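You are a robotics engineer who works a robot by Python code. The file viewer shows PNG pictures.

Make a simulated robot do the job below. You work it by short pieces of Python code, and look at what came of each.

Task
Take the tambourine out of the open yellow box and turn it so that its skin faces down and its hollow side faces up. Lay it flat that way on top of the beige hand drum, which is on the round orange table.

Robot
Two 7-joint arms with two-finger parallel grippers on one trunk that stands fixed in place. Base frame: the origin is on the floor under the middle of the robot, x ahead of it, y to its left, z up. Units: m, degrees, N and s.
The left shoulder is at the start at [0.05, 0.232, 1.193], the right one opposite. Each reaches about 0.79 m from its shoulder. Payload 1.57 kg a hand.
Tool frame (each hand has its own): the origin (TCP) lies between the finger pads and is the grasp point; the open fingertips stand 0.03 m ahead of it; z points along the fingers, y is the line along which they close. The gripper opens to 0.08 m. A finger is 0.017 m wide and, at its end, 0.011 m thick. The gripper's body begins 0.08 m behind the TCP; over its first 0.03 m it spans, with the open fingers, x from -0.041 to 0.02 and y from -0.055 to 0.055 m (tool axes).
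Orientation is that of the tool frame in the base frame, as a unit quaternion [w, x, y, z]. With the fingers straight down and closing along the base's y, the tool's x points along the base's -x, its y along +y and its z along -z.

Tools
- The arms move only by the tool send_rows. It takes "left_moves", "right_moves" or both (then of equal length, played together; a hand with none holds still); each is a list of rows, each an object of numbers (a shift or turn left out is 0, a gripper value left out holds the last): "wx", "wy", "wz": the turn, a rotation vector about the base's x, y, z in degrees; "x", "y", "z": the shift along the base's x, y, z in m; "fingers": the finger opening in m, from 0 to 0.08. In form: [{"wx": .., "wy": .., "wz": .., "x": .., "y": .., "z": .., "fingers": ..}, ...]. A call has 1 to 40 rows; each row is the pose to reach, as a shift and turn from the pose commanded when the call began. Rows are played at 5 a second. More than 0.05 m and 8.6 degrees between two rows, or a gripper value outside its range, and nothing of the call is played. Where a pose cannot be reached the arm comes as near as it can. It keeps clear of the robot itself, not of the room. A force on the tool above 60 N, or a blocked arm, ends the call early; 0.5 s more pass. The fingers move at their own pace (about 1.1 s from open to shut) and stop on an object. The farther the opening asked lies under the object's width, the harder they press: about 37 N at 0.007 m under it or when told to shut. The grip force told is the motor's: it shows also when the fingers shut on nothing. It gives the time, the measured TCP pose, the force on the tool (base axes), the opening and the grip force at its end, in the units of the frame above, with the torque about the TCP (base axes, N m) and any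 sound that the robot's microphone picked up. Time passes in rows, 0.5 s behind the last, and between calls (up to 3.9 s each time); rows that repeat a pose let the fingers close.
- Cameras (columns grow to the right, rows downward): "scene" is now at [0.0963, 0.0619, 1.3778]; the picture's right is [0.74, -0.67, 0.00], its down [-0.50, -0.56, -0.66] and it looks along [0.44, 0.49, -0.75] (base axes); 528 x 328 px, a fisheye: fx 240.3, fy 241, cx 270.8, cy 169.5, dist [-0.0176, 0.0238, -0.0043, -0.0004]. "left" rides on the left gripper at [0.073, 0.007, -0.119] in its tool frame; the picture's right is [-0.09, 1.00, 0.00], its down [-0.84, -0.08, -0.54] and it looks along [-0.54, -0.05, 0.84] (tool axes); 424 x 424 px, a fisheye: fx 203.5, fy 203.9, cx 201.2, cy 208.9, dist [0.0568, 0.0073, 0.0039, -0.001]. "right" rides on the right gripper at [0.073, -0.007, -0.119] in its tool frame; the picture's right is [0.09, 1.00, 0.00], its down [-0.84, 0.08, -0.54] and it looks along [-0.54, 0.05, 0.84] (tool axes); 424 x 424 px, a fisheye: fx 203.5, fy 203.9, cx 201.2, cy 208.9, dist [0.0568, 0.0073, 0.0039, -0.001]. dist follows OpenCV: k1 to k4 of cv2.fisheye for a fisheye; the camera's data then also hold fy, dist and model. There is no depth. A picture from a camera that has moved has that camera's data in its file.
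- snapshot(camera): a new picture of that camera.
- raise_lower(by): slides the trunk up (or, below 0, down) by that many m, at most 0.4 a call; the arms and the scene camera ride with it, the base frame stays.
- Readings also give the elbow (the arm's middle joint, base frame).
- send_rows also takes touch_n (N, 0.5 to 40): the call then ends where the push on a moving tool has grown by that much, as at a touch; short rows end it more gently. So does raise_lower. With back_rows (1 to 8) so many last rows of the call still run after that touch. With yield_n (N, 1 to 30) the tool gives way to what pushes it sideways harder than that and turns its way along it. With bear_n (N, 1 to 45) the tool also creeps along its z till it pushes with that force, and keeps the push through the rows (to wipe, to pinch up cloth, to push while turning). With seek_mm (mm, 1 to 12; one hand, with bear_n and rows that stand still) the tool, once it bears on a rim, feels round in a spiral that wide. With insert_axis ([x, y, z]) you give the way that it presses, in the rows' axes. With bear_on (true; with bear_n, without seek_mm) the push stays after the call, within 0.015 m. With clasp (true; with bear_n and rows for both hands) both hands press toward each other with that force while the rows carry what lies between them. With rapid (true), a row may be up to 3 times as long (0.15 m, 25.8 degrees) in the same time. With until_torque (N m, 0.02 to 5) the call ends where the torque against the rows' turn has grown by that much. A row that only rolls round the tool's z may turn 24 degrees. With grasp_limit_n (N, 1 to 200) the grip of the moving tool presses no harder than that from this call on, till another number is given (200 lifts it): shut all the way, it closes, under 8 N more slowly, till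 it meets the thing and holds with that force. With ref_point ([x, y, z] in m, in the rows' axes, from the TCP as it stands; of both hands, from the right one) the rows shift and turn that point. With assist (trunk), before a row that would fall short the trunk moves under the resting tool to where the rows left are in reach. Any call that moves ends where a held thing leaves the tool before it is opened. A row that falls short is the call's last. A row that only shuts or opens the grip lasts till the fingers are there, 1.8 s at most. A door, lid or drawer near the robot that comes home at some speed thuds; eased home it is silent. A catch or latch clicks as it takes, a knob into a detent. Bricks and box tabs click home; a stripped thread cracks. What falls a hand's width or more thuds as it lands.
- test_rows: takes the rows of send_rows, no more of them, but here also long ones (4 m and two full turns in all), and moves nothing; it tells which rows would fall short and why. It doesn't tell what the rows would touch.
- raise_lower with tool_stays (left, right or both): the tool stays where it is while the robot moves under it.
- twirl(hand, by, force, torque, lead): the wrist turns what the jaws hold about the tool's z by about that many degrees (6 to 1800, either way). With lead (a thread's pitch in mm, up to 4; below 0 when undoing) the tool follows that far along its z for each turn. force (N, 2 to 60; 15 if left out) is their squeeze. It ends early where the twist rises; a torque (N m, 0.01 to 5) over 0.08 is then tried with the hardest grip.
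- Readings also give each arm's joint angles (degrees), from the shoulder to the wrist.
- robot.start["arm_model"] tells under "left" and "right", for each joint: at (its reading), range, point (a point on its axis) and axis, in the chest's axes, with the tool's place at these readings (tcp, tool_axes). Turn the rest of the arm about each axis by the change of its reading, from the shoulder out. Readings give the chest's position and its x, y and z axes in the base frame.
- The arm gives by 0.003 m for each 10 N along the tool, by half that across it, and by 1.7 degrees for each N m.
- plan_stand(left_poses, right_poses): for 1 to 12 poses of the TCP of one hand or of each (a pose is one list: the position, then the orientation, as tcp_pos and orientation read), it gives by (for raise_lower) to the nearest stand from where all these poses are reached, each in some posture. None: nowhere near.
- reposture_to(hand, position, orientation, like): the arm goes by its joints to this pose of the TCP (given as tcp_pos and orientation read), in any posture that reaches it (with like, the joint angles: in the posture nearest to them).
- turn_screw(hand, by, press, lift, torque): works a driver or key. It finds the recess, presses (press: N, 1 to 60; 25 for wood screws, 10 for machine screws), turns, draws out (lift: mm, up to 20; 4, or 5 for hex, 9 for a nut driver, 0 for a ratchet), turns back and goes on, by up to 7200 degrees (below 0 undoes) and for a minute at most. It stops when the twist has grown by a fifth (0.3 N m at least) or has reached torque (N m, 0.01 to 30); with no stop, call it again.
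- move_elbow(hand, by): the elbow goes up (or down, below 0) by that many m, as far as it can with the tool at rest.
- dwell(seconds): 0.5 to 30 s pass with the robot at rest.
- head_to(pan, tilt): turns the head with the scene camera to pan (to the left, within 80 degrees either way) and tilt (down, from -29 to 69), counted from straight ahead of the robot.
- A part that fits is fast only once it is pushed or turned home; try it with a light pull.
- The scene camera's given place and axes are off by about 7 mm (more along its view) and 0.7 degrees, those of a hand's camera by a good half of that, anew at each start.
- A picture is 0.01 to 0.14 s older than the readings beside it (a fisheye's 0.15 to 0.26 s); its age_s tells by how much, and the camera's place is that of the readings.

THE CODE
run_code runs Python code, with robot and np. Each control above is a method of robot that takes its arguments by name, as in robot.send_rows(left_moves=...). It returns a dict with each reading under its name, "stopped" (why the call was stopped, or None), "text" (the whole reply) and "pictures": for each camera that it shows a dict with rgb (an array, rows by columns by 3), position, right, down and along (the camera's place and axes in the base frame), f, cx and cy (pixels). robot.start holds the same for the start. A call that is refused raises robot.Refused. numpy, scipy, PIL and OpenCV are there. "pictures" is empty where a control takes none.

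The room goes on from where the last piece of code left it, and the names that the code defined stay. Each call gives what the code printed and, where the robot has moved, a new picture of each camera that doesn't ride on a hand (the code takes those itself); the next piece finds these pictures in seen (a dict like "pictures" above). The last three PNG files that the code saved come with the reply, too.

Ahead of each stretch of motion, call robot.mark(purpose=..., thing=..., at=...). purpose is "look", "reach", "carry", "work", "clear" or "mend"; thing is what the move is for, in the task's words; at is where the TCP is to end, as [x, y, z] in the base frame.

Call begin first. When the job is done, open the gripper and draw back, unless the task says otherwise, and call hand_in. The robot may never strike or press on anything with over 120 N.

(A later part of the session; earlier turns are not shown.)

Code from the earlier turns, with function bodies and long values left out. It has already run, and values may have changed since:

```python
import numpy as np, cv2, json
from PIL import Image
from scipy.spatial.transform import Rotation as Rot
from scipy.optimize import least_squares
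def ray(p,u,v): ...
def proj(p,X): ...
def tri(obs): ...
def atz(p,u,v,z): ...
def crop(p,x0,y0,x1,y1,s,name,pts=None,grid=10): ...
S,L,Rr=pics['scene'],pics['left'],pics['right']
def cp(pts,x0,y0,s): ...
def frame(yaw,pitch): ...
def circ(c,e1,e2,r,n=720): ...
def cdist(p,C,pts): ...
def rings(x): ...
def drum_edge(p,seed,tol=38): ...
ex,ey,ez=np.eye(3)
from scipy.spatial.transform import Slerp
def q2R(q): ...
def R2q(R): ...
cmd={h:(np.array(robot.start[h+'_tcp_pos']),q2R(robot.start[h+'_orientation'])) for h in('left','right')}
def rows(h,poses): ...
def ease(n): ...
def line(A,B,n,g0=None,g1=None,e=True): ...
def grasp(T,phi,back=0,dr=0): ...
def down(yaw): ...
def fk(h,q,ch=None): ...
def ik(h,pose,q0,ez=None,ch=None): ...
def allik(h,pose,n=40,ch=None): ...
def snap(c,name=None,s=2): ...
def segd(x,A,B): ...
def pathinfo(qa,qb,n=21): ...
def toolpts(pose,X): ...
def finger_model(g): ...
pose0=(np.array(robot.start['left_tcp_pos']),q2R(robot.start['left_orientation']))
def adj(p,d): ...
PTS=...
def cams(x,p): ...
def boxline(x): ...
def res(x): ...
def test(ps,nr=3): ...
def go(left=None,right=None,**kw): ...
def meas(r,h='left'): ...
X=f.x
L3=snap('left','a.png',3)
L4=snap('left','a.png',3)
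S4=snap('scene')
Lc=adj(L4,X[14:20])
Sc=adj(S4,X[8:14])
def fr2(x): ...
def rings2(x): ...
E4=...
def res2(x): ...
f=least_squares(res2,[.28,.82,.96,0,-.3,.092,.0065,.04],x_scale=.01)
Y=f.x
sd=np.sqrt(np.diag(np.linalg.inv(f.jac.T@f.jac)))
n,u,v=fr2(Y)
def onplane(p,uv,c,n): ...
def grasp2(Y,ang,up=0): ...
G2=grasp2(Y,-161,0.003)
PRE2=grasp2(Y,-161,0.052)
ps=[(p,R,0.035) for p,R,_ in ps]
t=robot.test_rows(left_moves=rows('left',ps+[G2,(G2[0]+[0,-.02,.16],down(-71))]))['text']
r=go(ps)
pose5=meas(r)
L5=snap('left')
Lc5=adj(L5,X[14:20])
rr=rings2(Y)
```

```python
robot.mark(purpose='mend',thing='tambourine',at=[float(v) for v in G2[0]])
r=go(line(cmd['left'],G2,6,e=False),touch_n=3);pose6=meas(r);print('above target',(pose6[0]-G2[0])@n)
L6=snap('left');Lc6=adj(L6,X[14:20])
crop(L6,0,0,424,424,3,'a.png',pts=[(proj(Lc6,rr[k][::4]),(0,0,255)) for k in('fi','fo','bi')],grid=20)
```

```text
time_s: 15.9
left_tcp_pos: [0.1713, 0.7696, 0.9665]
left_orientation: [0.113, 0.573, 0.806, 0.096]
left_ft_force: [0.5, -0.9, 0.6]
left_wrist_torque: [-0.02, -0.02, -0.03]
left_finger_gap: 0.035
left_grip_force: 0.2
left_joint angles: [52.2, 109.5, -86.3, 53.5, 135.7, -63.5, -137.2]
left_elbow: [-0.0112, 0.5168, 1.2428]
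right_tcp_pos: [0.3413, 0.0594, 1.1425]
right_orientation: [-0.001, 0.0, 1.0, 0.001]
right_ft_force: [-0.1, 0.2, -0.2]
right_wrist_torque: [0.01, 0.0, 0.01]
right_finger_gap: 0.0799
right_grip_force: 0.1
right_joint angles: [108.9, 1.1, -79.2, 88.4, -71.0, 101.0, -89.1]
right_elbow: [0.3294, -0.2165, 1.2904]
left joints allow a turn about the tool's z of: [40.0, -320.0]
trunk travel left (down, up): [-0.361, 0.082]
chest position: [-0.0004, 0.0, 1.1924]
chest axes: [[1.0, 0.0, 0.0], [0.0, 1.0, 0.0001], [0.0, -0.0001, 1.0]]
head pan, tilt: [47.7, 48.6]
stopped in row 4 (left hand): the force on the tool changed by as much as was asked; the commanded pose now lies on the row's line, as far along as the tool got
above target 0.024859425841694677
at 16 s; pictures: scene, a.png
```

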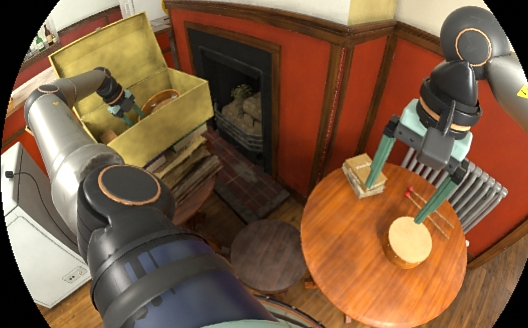

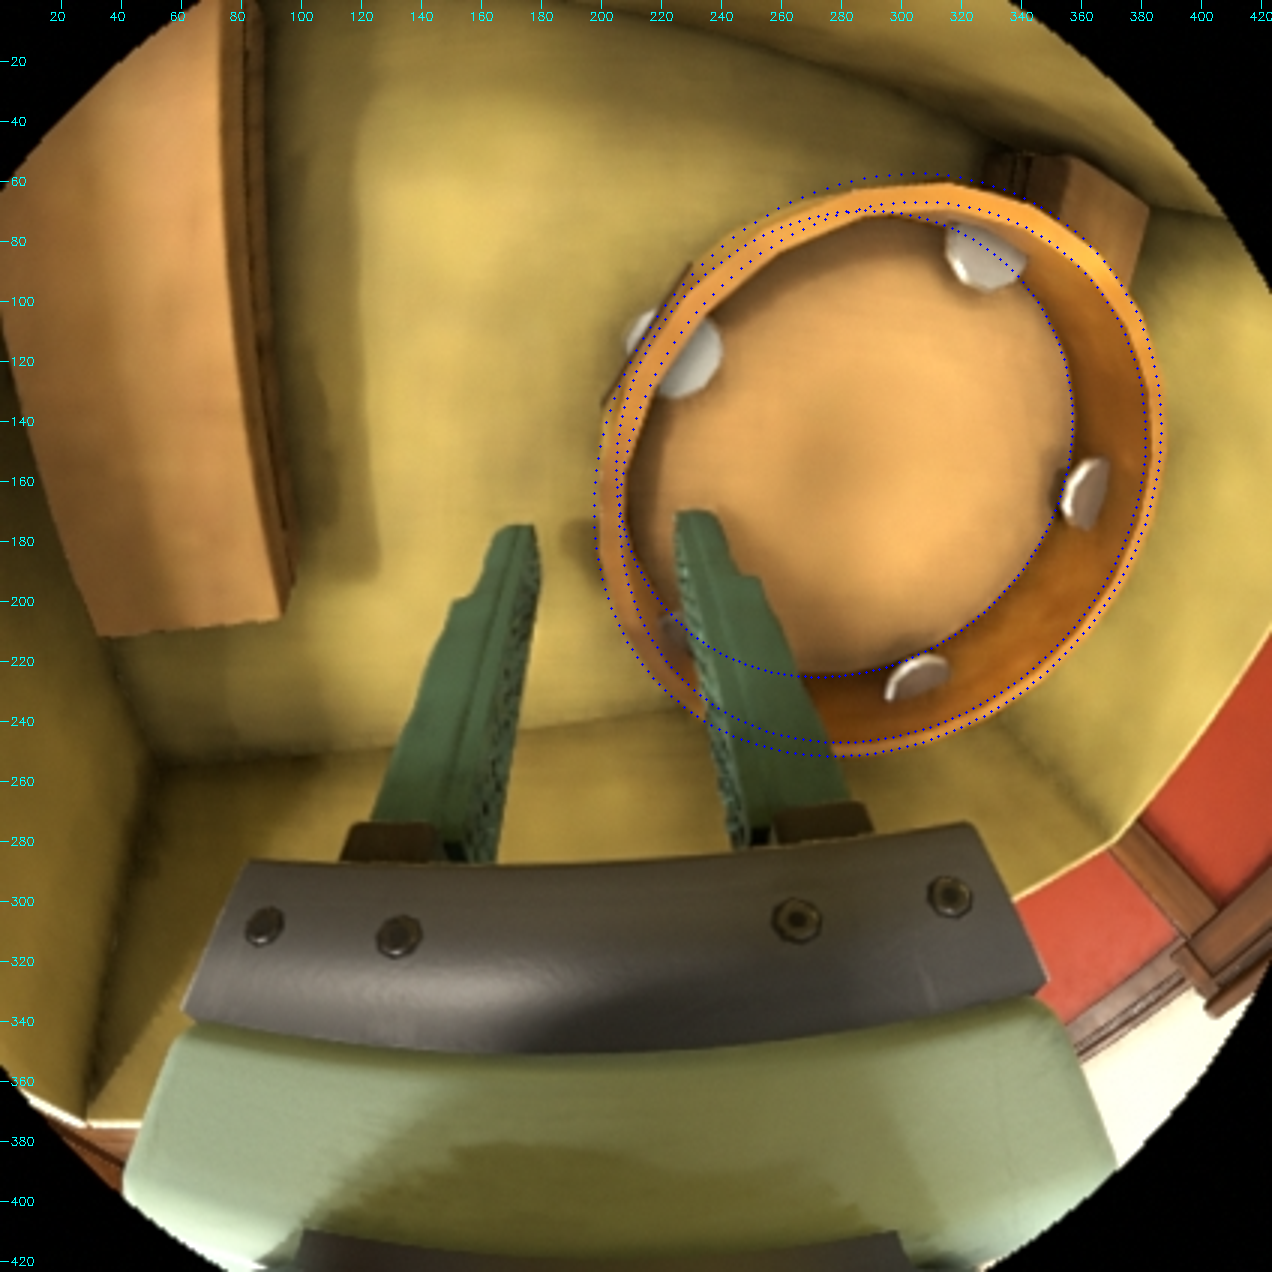

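```python
S6=snap('scene')
A=np.hstack([S4['rgb'][75:130,130:195],S6['rgb'][75:130,130:195]]);Image.fromarray(A).resize((A.shape[1]*11,A.shape[0]*11),Image.BICUBIC).save('c.png')
def gam(p,g=.6): q=dict(p);q['rgb']=(255*(p['rgb']/255.)**g).astype(np.uint8);return q
crop(gam(L5),185,40,405,280,5,'a.png')
crop(gam(L6),185,40,405,290,5,'b.png')
```

```text
at 16 s; pictures: c.png, a.png, b.png
```

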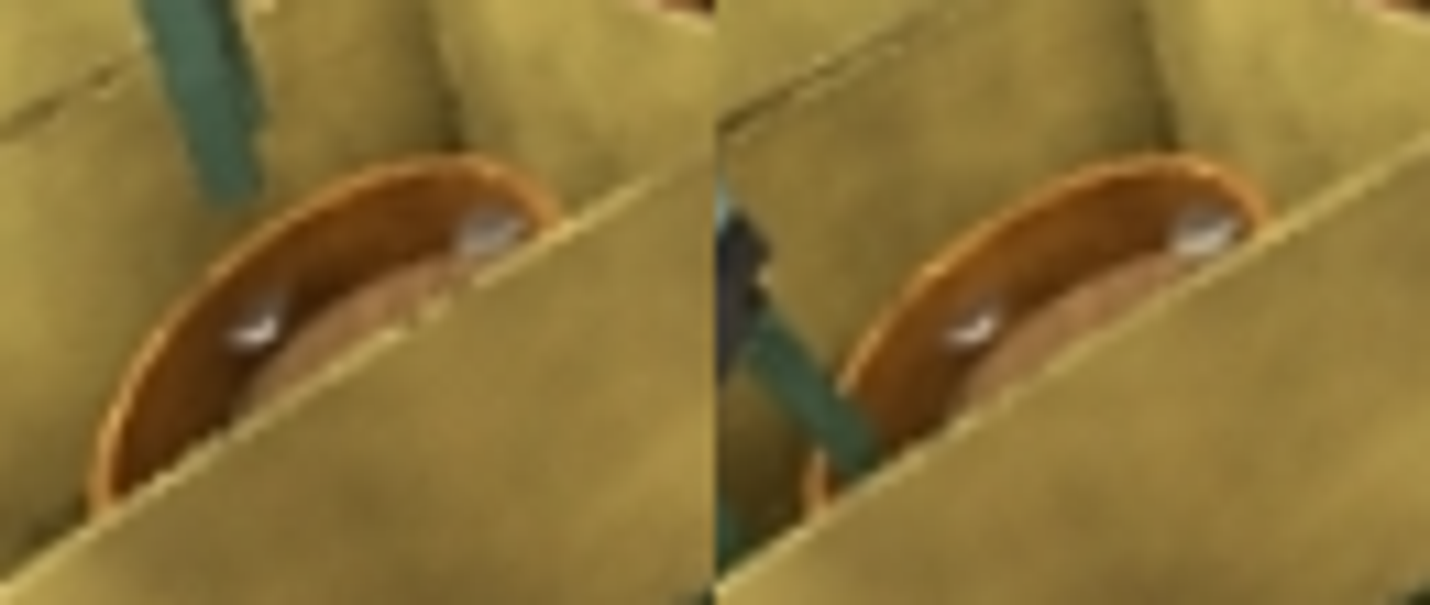

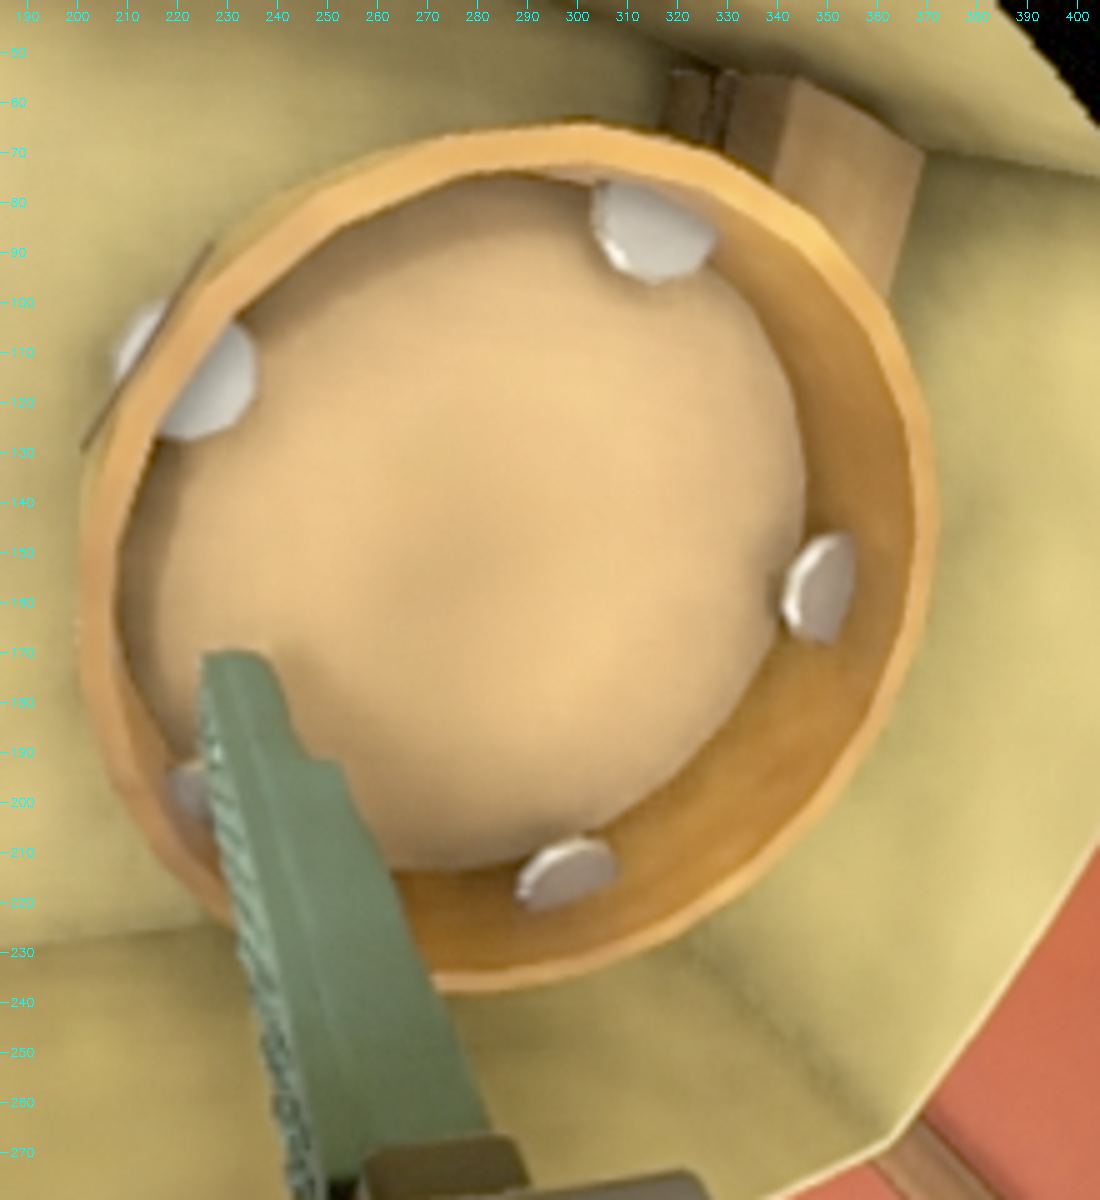

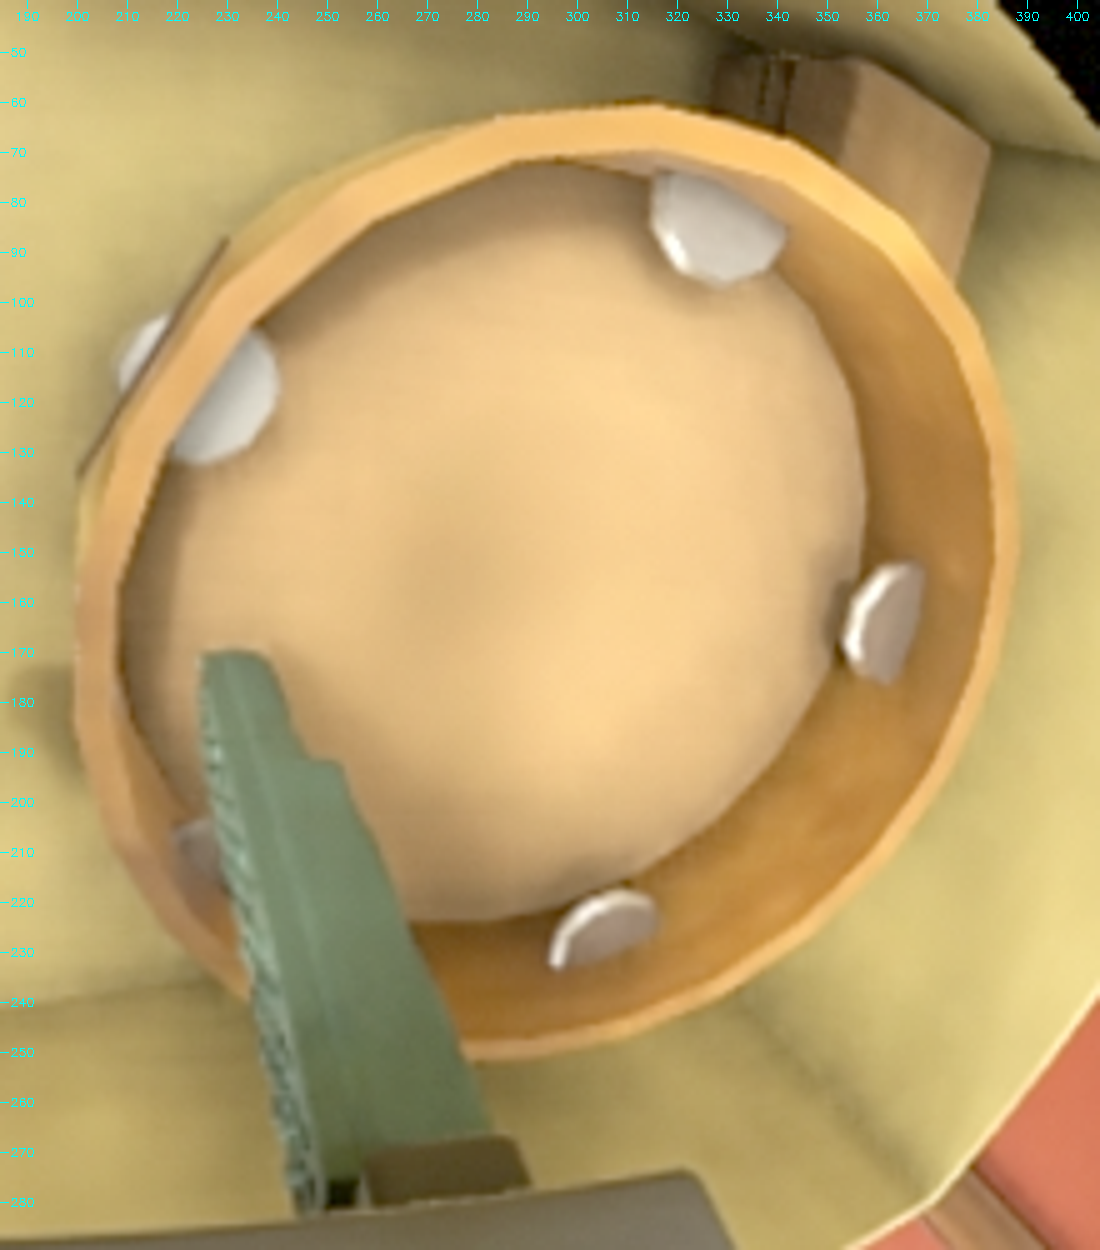

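```python
P=(cmd['left'][0]-n*0.004,cmd['left'][1])
robot.mark(purpose='mend',thing='tambourine',at=[float(v) for v in P[0]])
r=go([(cmd['left'][0]-n*0.002,P[1]),P,P,P]);pose7=meas(r)
print('moved',(pose7[0]-pose6[0])@n,'F tool',pose7[1].inv().apply(r['left_ft_force']),'T tool',pose7[1].inv().apply(r['left_wrist_torque']))
```

```text
time_s: 16.7
left_tcp_pos: [0.1711, 0.7699, 0.9662]
left_orientation: [0.115, 0.573, 0.805, 0.1]
left_ft_force: [-1.5, -1.9, 6.4]
left_mean force: [-1.85, -1.91, 6.91]
left_wrist_torque: [0.07, -0.17, -0.05]
left_finger_gap: 0.035
left_grip_force: 0.1
left_joint angles: [52.5, 109.4, -86.8, 53.3, 136.1, -63.2, -137.5]
left_elbow: [-0.013, 0.5161, 1.2424]
right_tcp_pos: [0.3414, 0.0596, 1.143]
right_orientation: [-0.001, 0.0, 1.0, 0.001]
right_ft_force: [0.0, -1.6, -0.4]
right_mean force: [0.19, -0.3, -0.09]
right_wrist_torque: [-0.03, 0.0, 0.04]
right_finger_gap: 0.0799
right_grip_force: 0.1
right_joint angles: [108.9, 1.1, -79.2, 88.4, -71.1, 101.0, -89.1]
right_elbow: [0.3294, -0.2165, 1.2904]
left joints allow a turn about the tool's z of: [40.0, -320.0]
trunk travel left (down, up): [-0.361, 0.082]
chest position: [-0.0001, -0.0017, 1.1919]
chest axes: [[1.0, 0.0, 0.0004], [0.0, 1.0, 0.0011], [-0.0004, -0.0011, 1.0]]
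head pan, tilt: [47.7, 48.6]
moved -0.00023652472904947544 F tool [-1.7741 -0.089  -6.6079] T tool [-0.1794 -0.0066  0.0637]
at 17 s; pictures: scene
```

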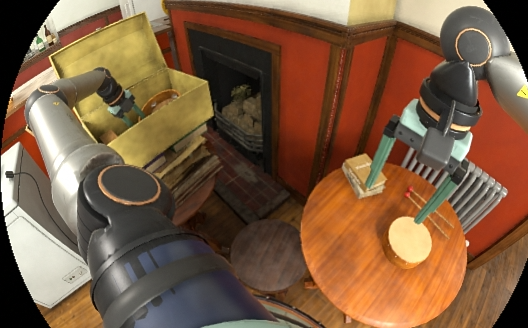

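```python
def c3(u,v): return (u/3-.5,v/3-.5)
def c7(u,v): return (155+u/7-.5,60+v/7-.5)
def c5(u,v): return (185+u/5-.5,40+v/5-.5)
NP={'rb_top_bl':[(L4,*c7(1175,472)),(L5,*c5(797,77)),(L6,*c5(860,58))],
 'rb_top_br':[(L4,*c7(1247,680)),(L5,*c5(925,152)),(L6,*c5(991,148))],
 'FR_top':[(L4,*c3(663,853)),(L5,*c5(888,1140)),(L6,*c5(935,1200)),(L,374.3,181.5),(S,206,81)],
 'FL_top':[(L4,*c3(10,185)),(L5,*c3(115,1043)),(L6,*c3(82,1124))],
 'BR_top':[(L4,*c3(1143,592)),(S,166.5,67.5),(L3,*c3(502,594))],
 'FL_floor':[(L4,*c3(212,172)),(L5,*c3(185,725)),(L6,*c3(155,770))],
 'lb_top_fl':[(L4,*c3(328,50)),(L5,*c3(148,588)),(L6,*c3(100,637))],
 'lb_top_fr':[(L4,*c3(405,143)),(L5,*c3(318,571)),(L6,*c3(281,617))]}
E5=[(L5,'fo',cp([(82,545),(120,410),(205,285),(320,190),(455,135),(590,121),(718,155),(825,222),(895,315),(932,425),(940,545),(918,655),(872,760),(800,855),(700,930),(590,975),(470,992),(165,872),(105,785),(79,675)],185,40,5)),
    (L5,'fi',cp([(120,550),(240,315),(345,228),(470,176),(595,170),(712,190),(810,252),(877,335),(912,440),(916,548),(893,655),(848,752),(778,840),(688,910),(580,955),(470,972),(135,765),(113,660)],185,40,5)),
    (L5,'bi',cp([(750,290),(790,380),(806,490),(770,650),(700,750),(620,820),(470,868)],185,40,5)),
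    (L6,'fo',cp([(85,590),(125,440),(220,292),(350,185),(497,118),(650,103),(790,142),(900,218),(975,320),(1014,440),(1019,560),(997,680),(948,795),(870,900),(760,988),(635,1042),(500,1060),(168,935),(103,840),(76,722)],185,40,5)),
    (L6,'fi',cp([(120,595),(255,322),(375,222),(510,162),(648,150),(778,182),(882,250),(955,345),(992,455),(995,570),(970,685),(920,790),(845,885),(745,965),(625,1020),(500,1038),(135,820),(115,710)],185,40,5)),
    (L6,'bi',cp([(810,295),(853,392),(868,500),(830,690),(750,800),(665,872),(490,922)],185,40,5))]
E4r=[(L4 if p is Lc_ else S4,k,pts) for (p,k,pts),Lc_ in zip(E4,[E4[0][0]]*5)]
def cams(x,p): return adj(p,x[8:14]) if p['rgb'].shape[1]==528 else adj(p,x[14:20])
def Yof(x): return np.r_[x[23:28],x[5],x[6],x[28]]
def resall(x):
    o=[res(x)];r=rings2(Yof(x))
    o+=[cdist(cams(x,p),r[k][::2],pts)/(.7 if k!='bi' else 1.2) for p,k,pts in E4r+E5]
    for ob in NP.values():
        ob=[(cams(x,p),u,v) for p,u,v in ob];P,_=tri(ob);o+=[(proj(p,P)[0]-[u,v])/.8 for p,u,v in ob]
    return np.concatenate(o)
f=least_squares(resall,np.r_[X[:23],Y[:5],Y[7]],x_scale=.01,loss='soft_l1',max_nfev=15);X2=f.x;Y=Yof(X2);n,u,v=fr2(Y)
print('ring',X2[:8],'\nS',X2[8:14],'\nL',X2[14:20],'\nbox',X2[20:23],'\nY',Y,np.std(f.fun),'tilt',np.degrees(np.arccos(n[2])))
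PP={k:tri([(cams(X2,p),a_,b_) for p,a_,b_ in ob]) for k,ob in NP.items()}
O=PP['FL_top'][0].copy();d=PP['FR_top'][0]-O;yb=np.arctan2(d[1],d[0]);O[2]=0;RB=Rot.from_euler('z',yb);print('yaw',np.degrees(yb),O)
toB=lambda P:RB.inv().apply(P-O);frB=lambda P:RB.apply(P)+O
for k,(P,e) in PP.items(): print(k,toB(P),e)
zt=PP['rb_top_br'][0][2]
print('rb right edge',[toB(atz(cams(X2,p),*uv,zt)) for p,uv in((L4,c7(1010,825)),(L5,c5(888,300)),(L6,c5(957,285)))])
print('disc top',toB(Y[:3]),RB.inv().apply(n),'tip above plane',(toolpts(pose7,[0,.023,.03])[0]-Y[:3])@n)
print('box bottom corner',tri([(cams(X2,p),a_,b_) for p,a_,b_ in PTS[0]]), 'standing ring bottom',X2[2]-X2[5])
```

```text
ring [0.2971 0.6982 0.9839 0.1622 0.008  0.0889 0.0065 0.0424] 
S [ 0.0085  0.0023 -0.0023 -0.0009 -0.0009  0.0179] 
L [ 0.0001  0.004   0.0024 -0.0022 -0.0046  0.0018] 
box [0.6818 1.0293 0.1504] 
Y [ 0.256   0.7969  0.9665 -0.3175 -0.0474  0.0889  0.0065  0.0391] 1.2358628705229682 tilt 17.796169288983993
yaw 9.024968706541214 [0.0331 0.6391 0.    ]
rb_top_bl [0.3021 0.2385 0.9405] [0.0005, 0.0014, 0.0009]
rb_top_br [0.3528 0.2371 0.9422] [0.0009, 0.0017, 0.0008]
FR_top [ 0.3847 -0.      1.031 ] [0.0011, 0.0004, 0.0009, 0.0014, 0.0012]
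FL_top [0.     0.     1.0297] [0.008, 0.0045, 0.0038]
BR_top [0.3821 0.2498 1.0295] [0.0028, 0.0026, 0.0034]
FL_floor [-0.0007  0.0074  0.901 ] [0.0017, 0.0018, 0.0019]
lb_top_fl [0.0246 0.0935 0.9389] [0.0008, 0.0015, 0.0016]
lb_top_fr [0.0767 0.0917 0.9359] [0.0003, 0.0013, 0.0012]
rb right edge [array([0.3521, 0.1733, 0.9422]), array([0.3545, 0.2021, 0.9422]), array([0.3524, 0.2052, 0.9422])]
disc top [0.2449 0.1208 0.9665] [-0.3056  0.0029  0.9521] tip above plane -0.003565533014106005
box bottom corner (array([0.4157, 0.6981, 0.8917]), [0.0022, 0.0005, 0.0019, 0.0017]) standing ring bottom 0.895008726161441
at 17 s; pictures: none, as the robot has not moved
```

```python
def boxedges(lo,hi,step=.003,R=None,c=None):
    lo=np.array(lo,float);hi=np.array(hi,float);P=[]
    for ax in range(3):
        o=[i for i in range(3) if i!=ax];ts=np.linspace(lo[ax],hi[ax],max(2,int(abs(hi[ax]-lo[ax])/step)+1))
        for a_ in(lo[o[0]],hi[o[0]]):
            for b_ in(lo[o[1]],hi[o[1]]):
                Q=np.zeros((len(ts),3));Q[:,ax]=ts;Q[:,o[0]]=a_;Q[:,o[1]]=b_;P.append(Q)
    P=np.vstack(P)
    return P if R is None else P@R.T+c
def hand_parts(g,side=1,step=.003):
    Rc=np.array([[-.09*side,1,0],[-.84,-.08*side,-.54],[-.54,-.05*side,.84]]).T
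    D={}
    for s,nm in((1,'fp'),(-1,'fm')):
        D[nm]=np.vstack([boxedges([-.0085,s*g/2,0],[.0085,s*(g/2+.011),.03],step),boxedges([-.0085,s*g/2,-.08],[.0085,s*(g/2+.016),0],step)])
    D['body']=boxedges([-.041,-.055,-.11],[.02,.055,-.08],step)
    D['mint']=boxedges([-.041,-.045,-.13],[.03,.045,-.105],step)
    D['cam']=boxedges([-.016,-.016,-.032],[.016,.016,.002],step,Rc,np.array([.073,.007*side,-.119]))
    D['wrist']=np.vstack([circ(np.array([0,0,z]),ex,ey,.04,40) for z in(-.135,-.16,-.19,-.22,-.25)])
    return D
ex,ey,ez=np.eye(3)
Sc=cams(X2,S);poseR=(np.array(robot.start['right_tcp_pos']),q2R(robot.start['right_orientation']))
cols=[(255,0,255),(255,0,255),(255,0,0),(0,0,255),(255,255,0),(0,255,0)]
crop(S,170,0,290,110,9,'a.png',pts=[(proj(Sc,toolpts(pose0,P)),c) for P,c in zip(hand_parts(.08).values(),cols)])
crop(S,350,0,528,240,5,'b.png',pts=[(proj(Sc,toolpts(poseR,P)),c) for P,c in zip(hand_parts(.08,-1).values(),cols)])
crop(gam(S6),70,50,190,170,9,'c.png',pts=[(proj(cams(X2,S6),frB(boxedges([.025,.092,.895],[.077,.238,.938],.004))),(0,0,255))])
```

```text
at 17 s; pictures: a.png, b.png, c.png
```

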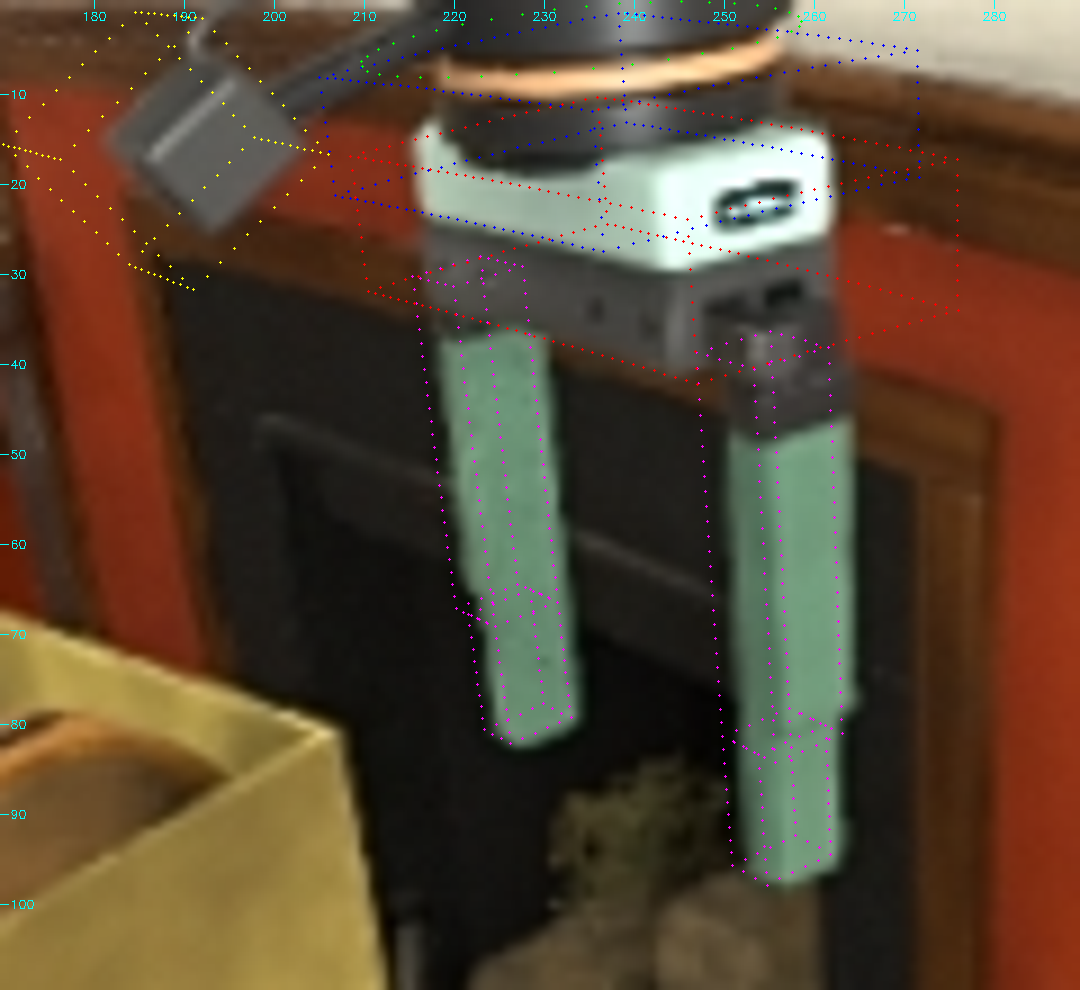

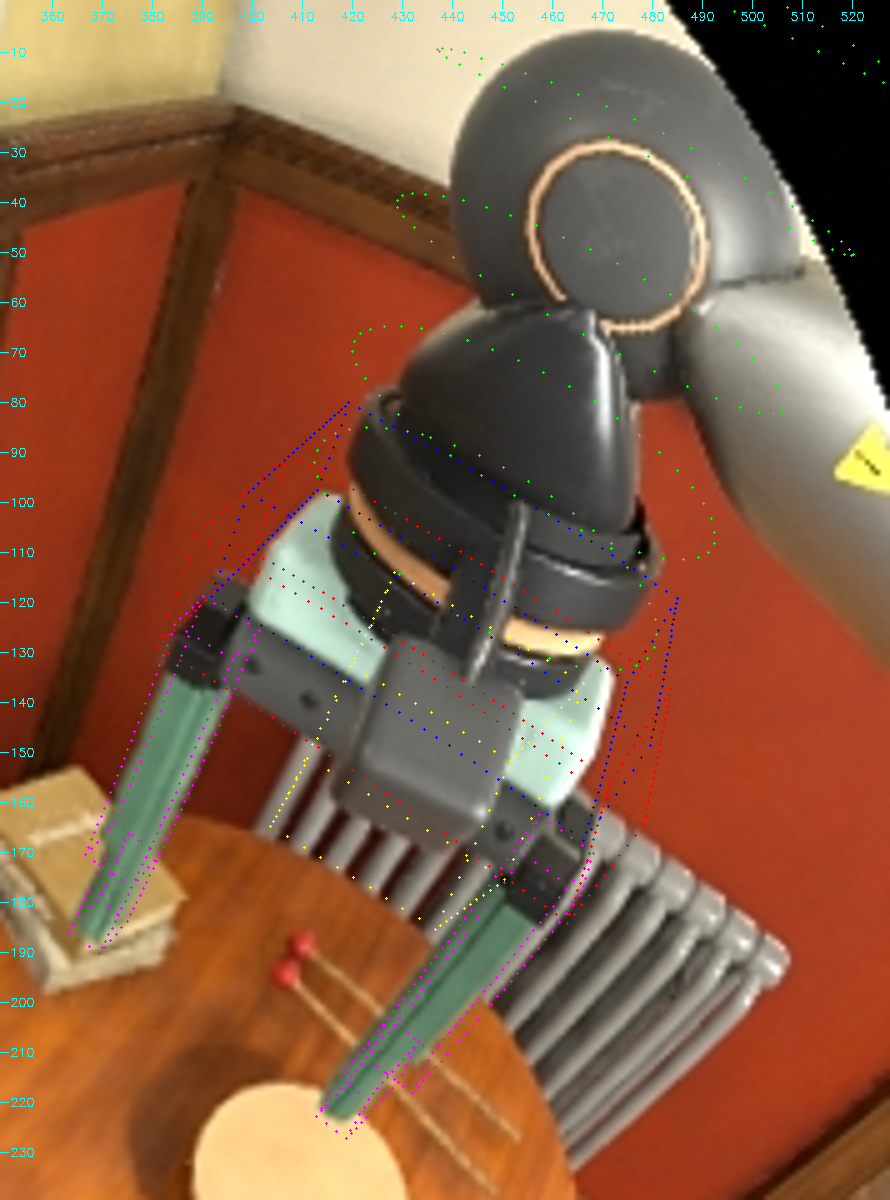

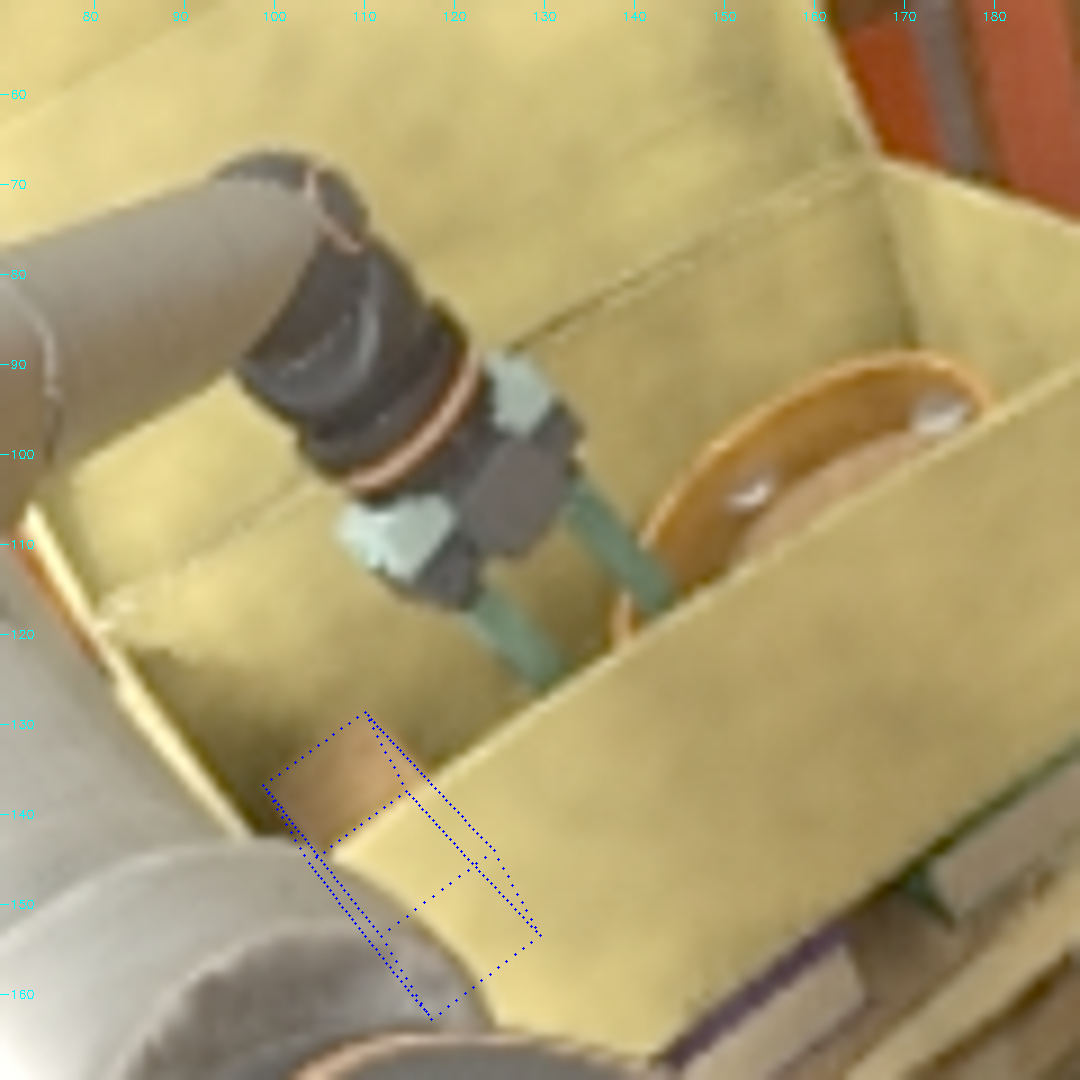

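```python
from scipy.optimize import minimize
def hand_parts(g,step=.004):
    Rc=np.array([[-.09,1,0],[-.84,-.08,-.54],[-.54,-.05,.84]]).T;D={}
    for s,nm in((1,'fp'),(-1,'fm')):
        D[nm]=np.vstack([boxedges([-.0085,s*g/2,0],[.0085,s*(g/2+.011),.03],step),boxedges([-.0085,s*g/2,-.068],[.0085,s*(g/2+.014),0],step),boxedges([-.011,s*g/2,-.092],[.011,s*(g/2+.015),-.068],step)])
    D['body']=np.vstack([boxedges([-.02,-.045,-.12],[.02,.045,-.08],step),boxedges([-.041,-.024,-.13],[-.02,.024,-.08],step)])
    D['cam']=boxedges([-.014,-.014,-.028],[.014,.014,.002],step,Rc,np.array([.073,.007,-.119]))
    D['wrist']=np.vstack([circ(np.array([0,0,z]),ex,ey,.037,30) for z in(-.125,-.14,-.16,-.19,-.22,-.25)])
    return D
def sdbox(P,lo,hi):
    c=(np.array(lo)+hi)/2;h=(np.array(hi)-lo)/2;q=np.abs(P-c)-h
    return np.linalg.norm(np.maximum(q,0),axis=1)+np.minimum(q.max(1),0)
ENV={'front':([-.02,-.02,.7],[.40,.004,1.031]),'right':([.381,-.02,.7],[.40,.27,1.031]),'back':([-.02,.246,.7],[.4,.3,1.25]),'left':([-.02,-.02,.7],[.004,.27,1.031]),'floor':([0,0,.7],[.385,.25,.895]),'rb':([.302,.092,.89],[.353,.238,.94]),'lb':([.025,.092,.89],[.077,.238,.94])}
RD,TD=0.090,0.044
def sddisc(P,c,nn):   # c = centre of the bottom face
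    d=P-c;h=d@nn;r=np.linalg.norm(d-np.outer(h,nn),axis=1);q=np.c_[r-RD,np.abs(h-TD/2)-TD/2]
    return np.linalg.norm(np.maximum(q,0),axis=1)+np.minimum(q.max(1),0)
def disc_at(dx,dy):
    xl=0.1725+dx;t=np.arctan2(.0425,.302-xl);return np.array([xl+RD*np.cos(t),.121+dy,.8965+RD*np.sin(t)]),np.array([-np.sin(t),0,np.cos(t)])
print(disc_at(0,0),toB(Y[:3]-n*.0425))
H80=np.vstack(list(hand_parts(.08).values()))
def handR(az,al,roll,sgn=1):
    az,al=np.radians([az,al]);out=np.array([np.cos(az),np.sin(az),0]);z=-(out*np.cos(al)+ez*np.sin(al));y=sgn*(-out*np.sin(al)+ez*np.cos(al))
    return Rot.from_matrix(np.c_[np.cross(y,z),y,z])*Rot.from_euler('z',roll,degrees=True)
def mk(x,c,nn,under,sgn):
    R=handR(x[0],x[1],x[2],sgn);uu=np.cross(ey,nn);uu/=np.linalg.norm(uu);vv=np.cross(nn,uu);an=np.radians(x[3])
    tip=c+(RD-under)*(np.cos(an)*uu+np.sin(an)*vv)-nn*x[4]/1000
    return tip-R.apply([0,-.04*sgn,.03]),R
def clear(pose,c,nn,H=H80):
    P=toolpts(pose,H);D={k:sdbox(P,*b).min() for k,b in ENV.items()};D['disc']=sddisc(P,c,nn).min();return D
SOL={}
for sh in((0,0),(-.015,0),(-.03,0),(-.015,.015),(-.02,.028),(0,.028)):
  for sgn in(1,-1):
    c,nn=disc_at(*sh);best=None
    for x0 in([-45,58,0,-45,17],[-25,55,0,-35,17]):
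        o=minimize(lambda x:-min(clear(mk(x,c,nn,.012,sgn),c,nn).values()),x0,method='Nelder-Mead',options=dict(maxfev=350,initial_simplex=np.array(x0)+np.vstack([np.zeros(5),np.diag([10,5,8,8,3])])))
        if best is None or o.fun<best.fun:best=o
    SOL[sh,sgn]=best.x;print(sh,sgn,np.round(best.x,1),'clear mm',round(-best.fun*1000,1))
```

```text
(array([0.258 , 0.121 , 0.9246]), array([-0.3118,  0.    ,  0.9501])) [0.2579 0.1207 0.926 ]
(0, 0) 1 [-27.6  57.3  -5.5 -54.9  14.6] clear mm 1.3
(0, 0) -1 [-21.5  59.9  -5.  -51.8  14.2] clear mm 0.1
(-0.015, 0) 1 [-32.5  55.5  -5.8 -41.   13. ] clear mm 2.4
(-0.015, 0) -1 [-32.7  56.3  -6.  -38.9  12.7] clear mm 2.0
(-0.03, 0) 1 [-32.5  52.7  -7.3 -37.8  13.9] clear mm 3.3
(-0.03, 0) -1 [-28.5  53.4  -5.5 -35.5  13.7] clear mm 3.1
(-0.015, 0.015) 1 [-30.4  55.7  -0.4 -43.3  12.2] clear mm 2.1
(-0.015, 0.015) -1 [-30.4  55.7  -0.4 -43.3  12.2] clear mm 2.1
(-0.02, 0.028) 1 [-22.7  50.8  -7.9 -60.2  17.9] clear mm 2.8
(-0.02, 0.028) -1 [-22.7  50.8  -7.9 -60.2  17.9] clear mm 2.8
(0, 0.028) 1 [-38.7  52.5  -4.3 -62.9  14.7] clear mm 2.9
(0, 0.028) -1 [-37.5  53.   -3.9 -62.4  14.6] clear mm 2.7
at 17 s; pictures: none, as the robot has not moved
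```

```python
RD,TD=0.089,0.0425
def disc_at(dx,dy):
    xl=0.1735+dx;t=np.arctan2(.0425,.302-xl);return np.array([xl+RD*np.cos(t),.121+dy,.896+RD*np.sin(t)]),np.array([-np.sin(t),0,np.cos(t)])
def best_insert(c,nn,wall=.005,dc=.0015,starts=([-30,56,-6,-45,13,10],[-32,52,-7,-38,14,12],[-22,56,-6,-55,13,9])):
    def cost(x):
        D=clear(mk(x,c,nn,x[5]/1000,1),c,nn);return -x[5]+2e4*sum(max(0,(dc if k=='disc' else wall)-v_) for k,v_ in D.items())
    best=None
    for x0 in starts:
        for rep in range(2):
            o=minimize(cost,x0,method='Nelder-Mead',options=dict(maxfev=500,initial_simplex=np.array(x0)+np.vstack([np.zeros(6),np.diag([6,3,5,6,2,-3])])));x0=o.x
        if best is None or o.fun<best.fun:best=o
    return best.x
for sh in((0,0),(-.012,0),(-.025,0),(-.02,.015)):
    c,nn=disc_at(*sh);x=best_insert(c,nn);P=mk(x,c,nn,x[5]/1000,1)
    th=np.degrees(np.arcsin(-P[1].apply(ez)@nn));SOL[sh]=x
    print(sh,np.round(x,1),'theta',round(th,1),'d mm',round(np.hypot(x[4],x[5]),1),{k:round(v_*1000) for k,v_ in clear(P,c,nn).items()})
```

```text
(0, 0) [-18.8  59.2  -4.1 -59.9  15.3   7.9] theta 41.6 d mm 17.2 {'front': 5, 'right': 5, 'back': 160, 'left': 219, 'floor': 21, 'rb': 33, 'lb': 152, 'disc': 2}
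(-0.012, 0) [-32.1  56.5  -6.5 -45.2  15.1  15. ] theta 41.5 d mm 21.2 {'front': 5, 'right': 5, 'back': 139, 'left': 224, 'floor': 21, 'rb': 16, 'lb': 154, 'disc': 1}
(-0.025, 0) [-35.6  53.9  -9.1 -34.7  16.3  17.6] theta 40.6 d mm 24.0 {'front': 7, 'right': 5, 'back': 128, 'left': 220, 'floor': 17, 'rb': 5, 'lb': 150, 'disc': 2}
(-0.02, 0.015) [-36.3  51.9  -2.7 -48.7  14.5  16.4] theta 38.3 d mm 21.9 {'front': 5, 'right': 5, 'back': 119, 'left': 220, 'floor': 18, 'rb': 7, 'lb': 151, 'disc': 2}
at 17 s; pictures: none, as the robot has not moved
```

```python
from scipy.interpolate import PchipInterpolator
from scipy.spatial.transform import RotationSpline
B2W=lambda P:(frB(P[0]),RB*P[1]);W2B=lambda P:(toB(P[0]),RB.inv()*P[1])
def tippose(tip,az,al,roll): R=handR(az,al,roll);return (np.array(tip)-R.apply([0,-.04,.03]),R)
def spline(keys,ts,N,g=None):
    R0=keys[0][1];pp=PchipInterpolator(ts,np.array([k[0] for k in keys]));rs=RotationSpline(ts,Rot.concatenate([k[1] for k in keys]))
    t=np.arange(1,N+1)/N;a_=min(.3,3/N)
    s=np.where(t<a_,t*t/(2*a_),np.where(t>1-a_,1-a_-(1-t)**2/(2*a_),t-a_/2))/(1-a_)
    s=ts[0]+s*(ts[-1]-ts[0])
    return [(pp(x),rs(x),g) for x in s]
def steps(h,ps):
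    Q=[cmd[h]]+list(ps);return round(max(np.linalg.norm(b[0]-a_[0]) for a_,b in zip(Q,Q[1:])),4),round(max(np.degrees((b[1]*a_[1].inv()).magnitude()) for a_,b in zip(Q,Q[1:])),2)
def showclear(ps,c,nn):
    Ds=[clear(W2B(P),c,nn) for P in ps]
    for k in Ds[0]:
        a_=[round(D[k]*1000) for D in Ds]
        if min(a_)<25: print(k,a_)
c0,n0=disc_at(0,0)
PU0=B2W(tippose([.350,.114,.972],-10,84,0));PU1=B2W(tippose([.3165,.114,.962],-14,72,-2))
st=cmd['left'];sl=Slerp([0,1],Rot.concatenate([st[1],PU0[1]]))
zt_=PU0[1].apply(ez)
keys=[st,(st[0]+[0.0,0.003,.045],sl(.15)),(np.array([.25,.79,1.058]),sl(.55)),(PU0[0]-zt_*.04,sl(.93)),PU0]
psA=spline(keys,[0,.16,.48,.8,1],28,0.08);print(steps('left',psA));showclear(psA,c0,n0)
c1,n1=disc_at(-.022,0.001);x=best_insert(c1,n1);INS=B2W(mk(x,c1,n1,x[5]/1000,1));print(x)
showclear([PU1],c1,n1)
LIFT=B2W(tippose(toB(toolpts(INS,[0,-.04,.03])[0])+[-.015,.012,.06],x[0],35,0))
print(robot.test_rows(left_moves=rows('left',psA+[PU1,INS,LIFT,(LIFT[0]+[0,0,.16],LIFT[1])]))['text'])
```

```text
(np.float64(0.0144), np.float64(9.13))
right [165, 165, 165, 166, 168, 170, 169, 166, 161, 155, 149, 144, 133, 116, 98, 79, 61, 44, 31, 20, 15, 12, 9, 9, 9, 9, 9, 10]
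disc [-4, 2, 12, 23, 33, 41, 48, 52, 55, 57, 57, 56, 53, 48, 42, 36, 30, 28, 27, 29, 30, 29, 26, 24, 20, 12, 8, 6]
[-37.0451  53.7292 -10.6939 -36.2966  15.9062  17.5115]
rb [19]
disc [-1]
left hand would fall short: row 16, 17, 18, 19, 20, 21, 22, 23, 24, 25, 26, 27, 28, 29, 30, 31, 32 (row 16: the arm is stretched; short by 0.004 m and 3.0 degrees; no clear posture reaches the last pose from here; it does with the tool turned by [15.0, -8.0, -25.0] degrees about the base axes; with assist the robot looks for a place from which the rows are in reach)
at 17 s; pictures: scene
```

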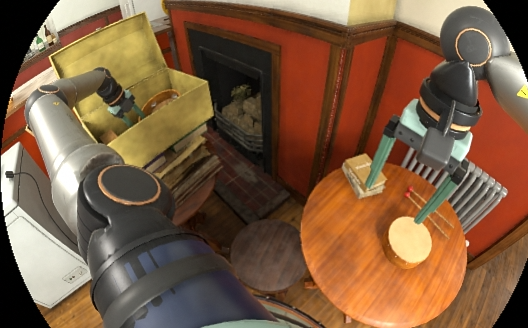

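```python
SH=np.array([0.0496,0.2322,1.1926])
for j4 in(2,8,15,20,25,30): q=np.array([0,90,0,j4,0,0,0.]);print(j4,np.linalg.norm(fk('left',q)[2][5]-SH))
SHB=toB(SH)
def reachB(P): return np.linalg.norm(P[0]-P[1].apply(ez)*.21-SHB)
def best_insert(c,nn,wall=.005,dc=.0015,rmax=.572,starts=([-50,55,-6,-50,14,12],[-60,55,-10,-45,14,12],[-42,53,-6,-60,15,9])):
    def cost(x):
        P=mk(x,c,nn,x[5]/1000,1);D=clear(P,c,nn);return -x[5]+2e4*(sum(max(0,(dc if k=='disc' else wall)-v_) for k,v_ in D.items())+max(0,reachB(P)-rmax))
    best=None
    for x0 in starts:
        for rep in range(2):
            o=minimize(cost,x0,method='Nelder-Mead',options=dict(maxfev=450,initial_simplex=np.array(x0)+np.vstack([np.zeros(6),np.diag([-6,3,5,6,2,-3])])));x0=o.x
        if best is None or o.fun<best.fun:best=o
    return best.x
for sh in((0,0),(-.022,0),(-.022,.012),(-.022,.028),(0,.028)):
    c,nn=disc_at(*sh);x=best_insert(c,nn);P=mk(x,c,nn,x[5]/1000,1)
    th=np.degrees(np.arcsin(-P[1].apply(ez)@nn));SOL[sh]=x
    print(sh,np.round(x,1),'theta',round(th,1),'d mm',round(np.hypot(x[4],x[5]),1),round(reachB(P),3),{k:round(v_*1000) for k,v_ in clear(P,c,nn).items()})
```

```text
2 0.5799981586298693
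8 0.5807708914529682
15 0.5796611235130759
20 0.5775443301614411
25 0.5743284508299588
30 0.570019612243938
(0, 0) [-57.1  59.1 -23.2 -32.   10.9   9.6] theta 46.6 d mm 14.5 0.572 {'front': 5, 'right': 5, 'back': 120, 'left': 247, 'floor': 33, 'rb': 6, 'lb': 178, 'disc': 1}
(-0.022, 0) [-50.   58.4 -17.8 -32.   10.9  10.2] theta 46.7 d mm 14.9 0.572 {'front': 5, 'right': 18, 'back': 121, 'left': 227, 'floor': 26, 'rb': 6, 'lb': 157, 'disc': 2}
(-0.022, 0.012) [-57.   59.5 -20.7 -40.    8.1   7.3] theta 48.9 d mm 10.9 0.557 {'front': 5, 'right': 30, 'back': 115, 'left': 223, 'floor': 28, 'rb': 5, 'lb': 153, 'disc': 2}
(-0.022, 0.028) [-48.5  55.   -9.8 -53.5  12.8  12.4] theta 43.2 d mm 17.8 0.572 {'front': 5, 'right': 26, 'back': 107, 'left': 215, 'floor': 18, 'rb': 6, 'lb': 145, 'disc': 2}
(0, 0.028) [-53.3  57.6  -8.4 -58.1  10.    9. ] theta 44.5 d mm 13.5 0.572 {'front': 5, 'right': 21, 'back': 106, 'left': 235, 'floor': 26, 'rb': 5, 'lb': 166, 'disc': 2}
at 17 s; pictures: none, as the robot has not moved
```

```python
x=best_insert(c0,n0,wall=.004,dc=.0015,rmax=.577,starts=([-55,58,-21,-34,12,10],[-50,57,-15,-42,13,11]));xI=x
IB=mk(x,c0,n0,x[5]/1000,1);INS=B2W(IB)
print(x,reachB(IB),{k:round(v_*1000) for k,v_ in clear(IB,c0,n0).items()},INS[0])
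zi=INS[1].apply(ez);yi=INS[1].apply(ey)
PI=(INS[0]-zi*.04+yi*.002,INS[1])
sl=Slerp([0,1],Rot.concatenate([st[1],PI[1]]))
keys=[st,(st[0]+[0.0,-0.005,.045],sl(.15)),(np.array([.25,.755,1.05]),sl(.55)),(INS[0]-zi*.07+yi*.02,sl(.93)),PI]
psA=spline(keys,[0,.16,.48,.8,1],26,0.08);print(steps('left',psA));showclear(psA,c0,n0);print([round(float(reachB(W2B(P))),3) for P in psA])
LIFT=B2W(tippose([.255,.087,1.012],-62,45,0))
print(robot.test_rows(left_moves=rows('left',psA+[INS,LIFT,(LIFT[0]+[0,-.03,.16],LIFT[1])]))['text'])
```

```text
[-57.3544  58.3237 -25.9608 -30.8258  11.1175   9.957 ] 0.5706188416631695 {'front': 4, 'right': 4, 'back': 122, 'left': 246, 'floor': 33, 'rb': 5, 'lb': 177, 'disc': 2} [0.3194 0.7692 0.9791]
(np.float64(0.015), np.float64(8.55))
front [60, 58, 57, 59, 59, 54, 47, 41, 35, 31, 27, 24, 22, 18, 15, 13, 12, 12, 13, 14, 15, 14, 12, 11, 10, 10]
right [165, 165, 165, 167, 168, 169, 166, 161, 154, 146, 140, 136, 132, 114, 96, 76, 58, 44, 33, 27, 23, 19, 14, 10, 8, 7]
disc [-3, 4, 15, 28, 39, 43, 45, 46, 46, 45, 43, 39, 33, 28, 22, 19, 20, 22, 25, 26, 25, 23, 21, 18, 17, 16]
[0.535, 0.53, 0.522, 0.512, 0.503, 0.494, 0.485, 0.478, 0.472, 0.468, 0.467, 0.468, 0.472, 0.478, 0.488, 0.5, 0.514, 0.527, 0.538, 0.545, 0.551, 0.555, 0.559, 0.562, 0.564, 0.565]
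every row is in reach
at 17 s; pictures: scene
```

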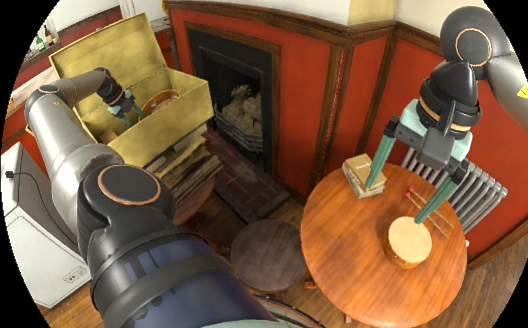

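```python
HP=hand_parts(.08,.002)
def cons(x,c,nn,wall,dc,rmax):
    P=mk(x,c,nn,x[5]/1000,1);o=[rmax-reachB(P)]
    for k,H in HP.items():
        Q=toolpts(P,H);o+=[sdbox(Q,*ENV[e]).min()-wall for e in('front','right','rb')]+[sddisc(Q,c,nn).min()-dc]
    return np.array(o)*1000
for wall,rmax in((.004,.578),(.003,.576),(.002,.578)):
  for x0 in(xI,[-48,57,-15,-42,13,10]):
    o=minimize(lambda x:-x[5]-.3*x[4],x0,method='SLSQP',constraints=dict(type='ineq',fun=cons,args=(c0,n0,wall,.001,rmax)),options=dict(maxiter=60,eps=.05))
    P=mk(o.x,c0,n0,o.x[5]/1000,1);SOL[wall]=o.x;print(wall,rmax,np.round(o.x,1),round(cons(o.x,c0,n0,wall,.001,rmax).min(),2),round(reachB(P),3),'theta',np.degrees(np.arcsin(-P[1].apply(ez)@n0)))
```

```text
0.004 0.578 [-56.9  58.7 -26.4 -31.8  11.3   9.9] -0.0 0.57 theta 46.228540895663784
0.004 0.578 [-49.9  59.8 -19.9 -37.7  12.2  11.7] -0.27 0.578 theta 45.94488779415432
0.003 0.576 [ -2612.2    895.  -10343.8   -289.3   -361.5   1470.7] -0.43 0.576 theta 4.002567232442316
0.003 0.576 [-52.7  58.6 -22.1 -35.   12.6  12.1] -0.01 0.575 theta 45.32384529926913
0.002 0.578 [ -80.2  935.4 -683.6 -632.8 -160.9 1222.8] 20.14 0.558 theta -30.452221294428195
0.002 0.578 [-51.5  57.5 -20.8 -35.2  13.8  13.8] -0.0 0.578 theta 44.1306458602135
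at 17 s; pictures: none, as the robot has not moved
```

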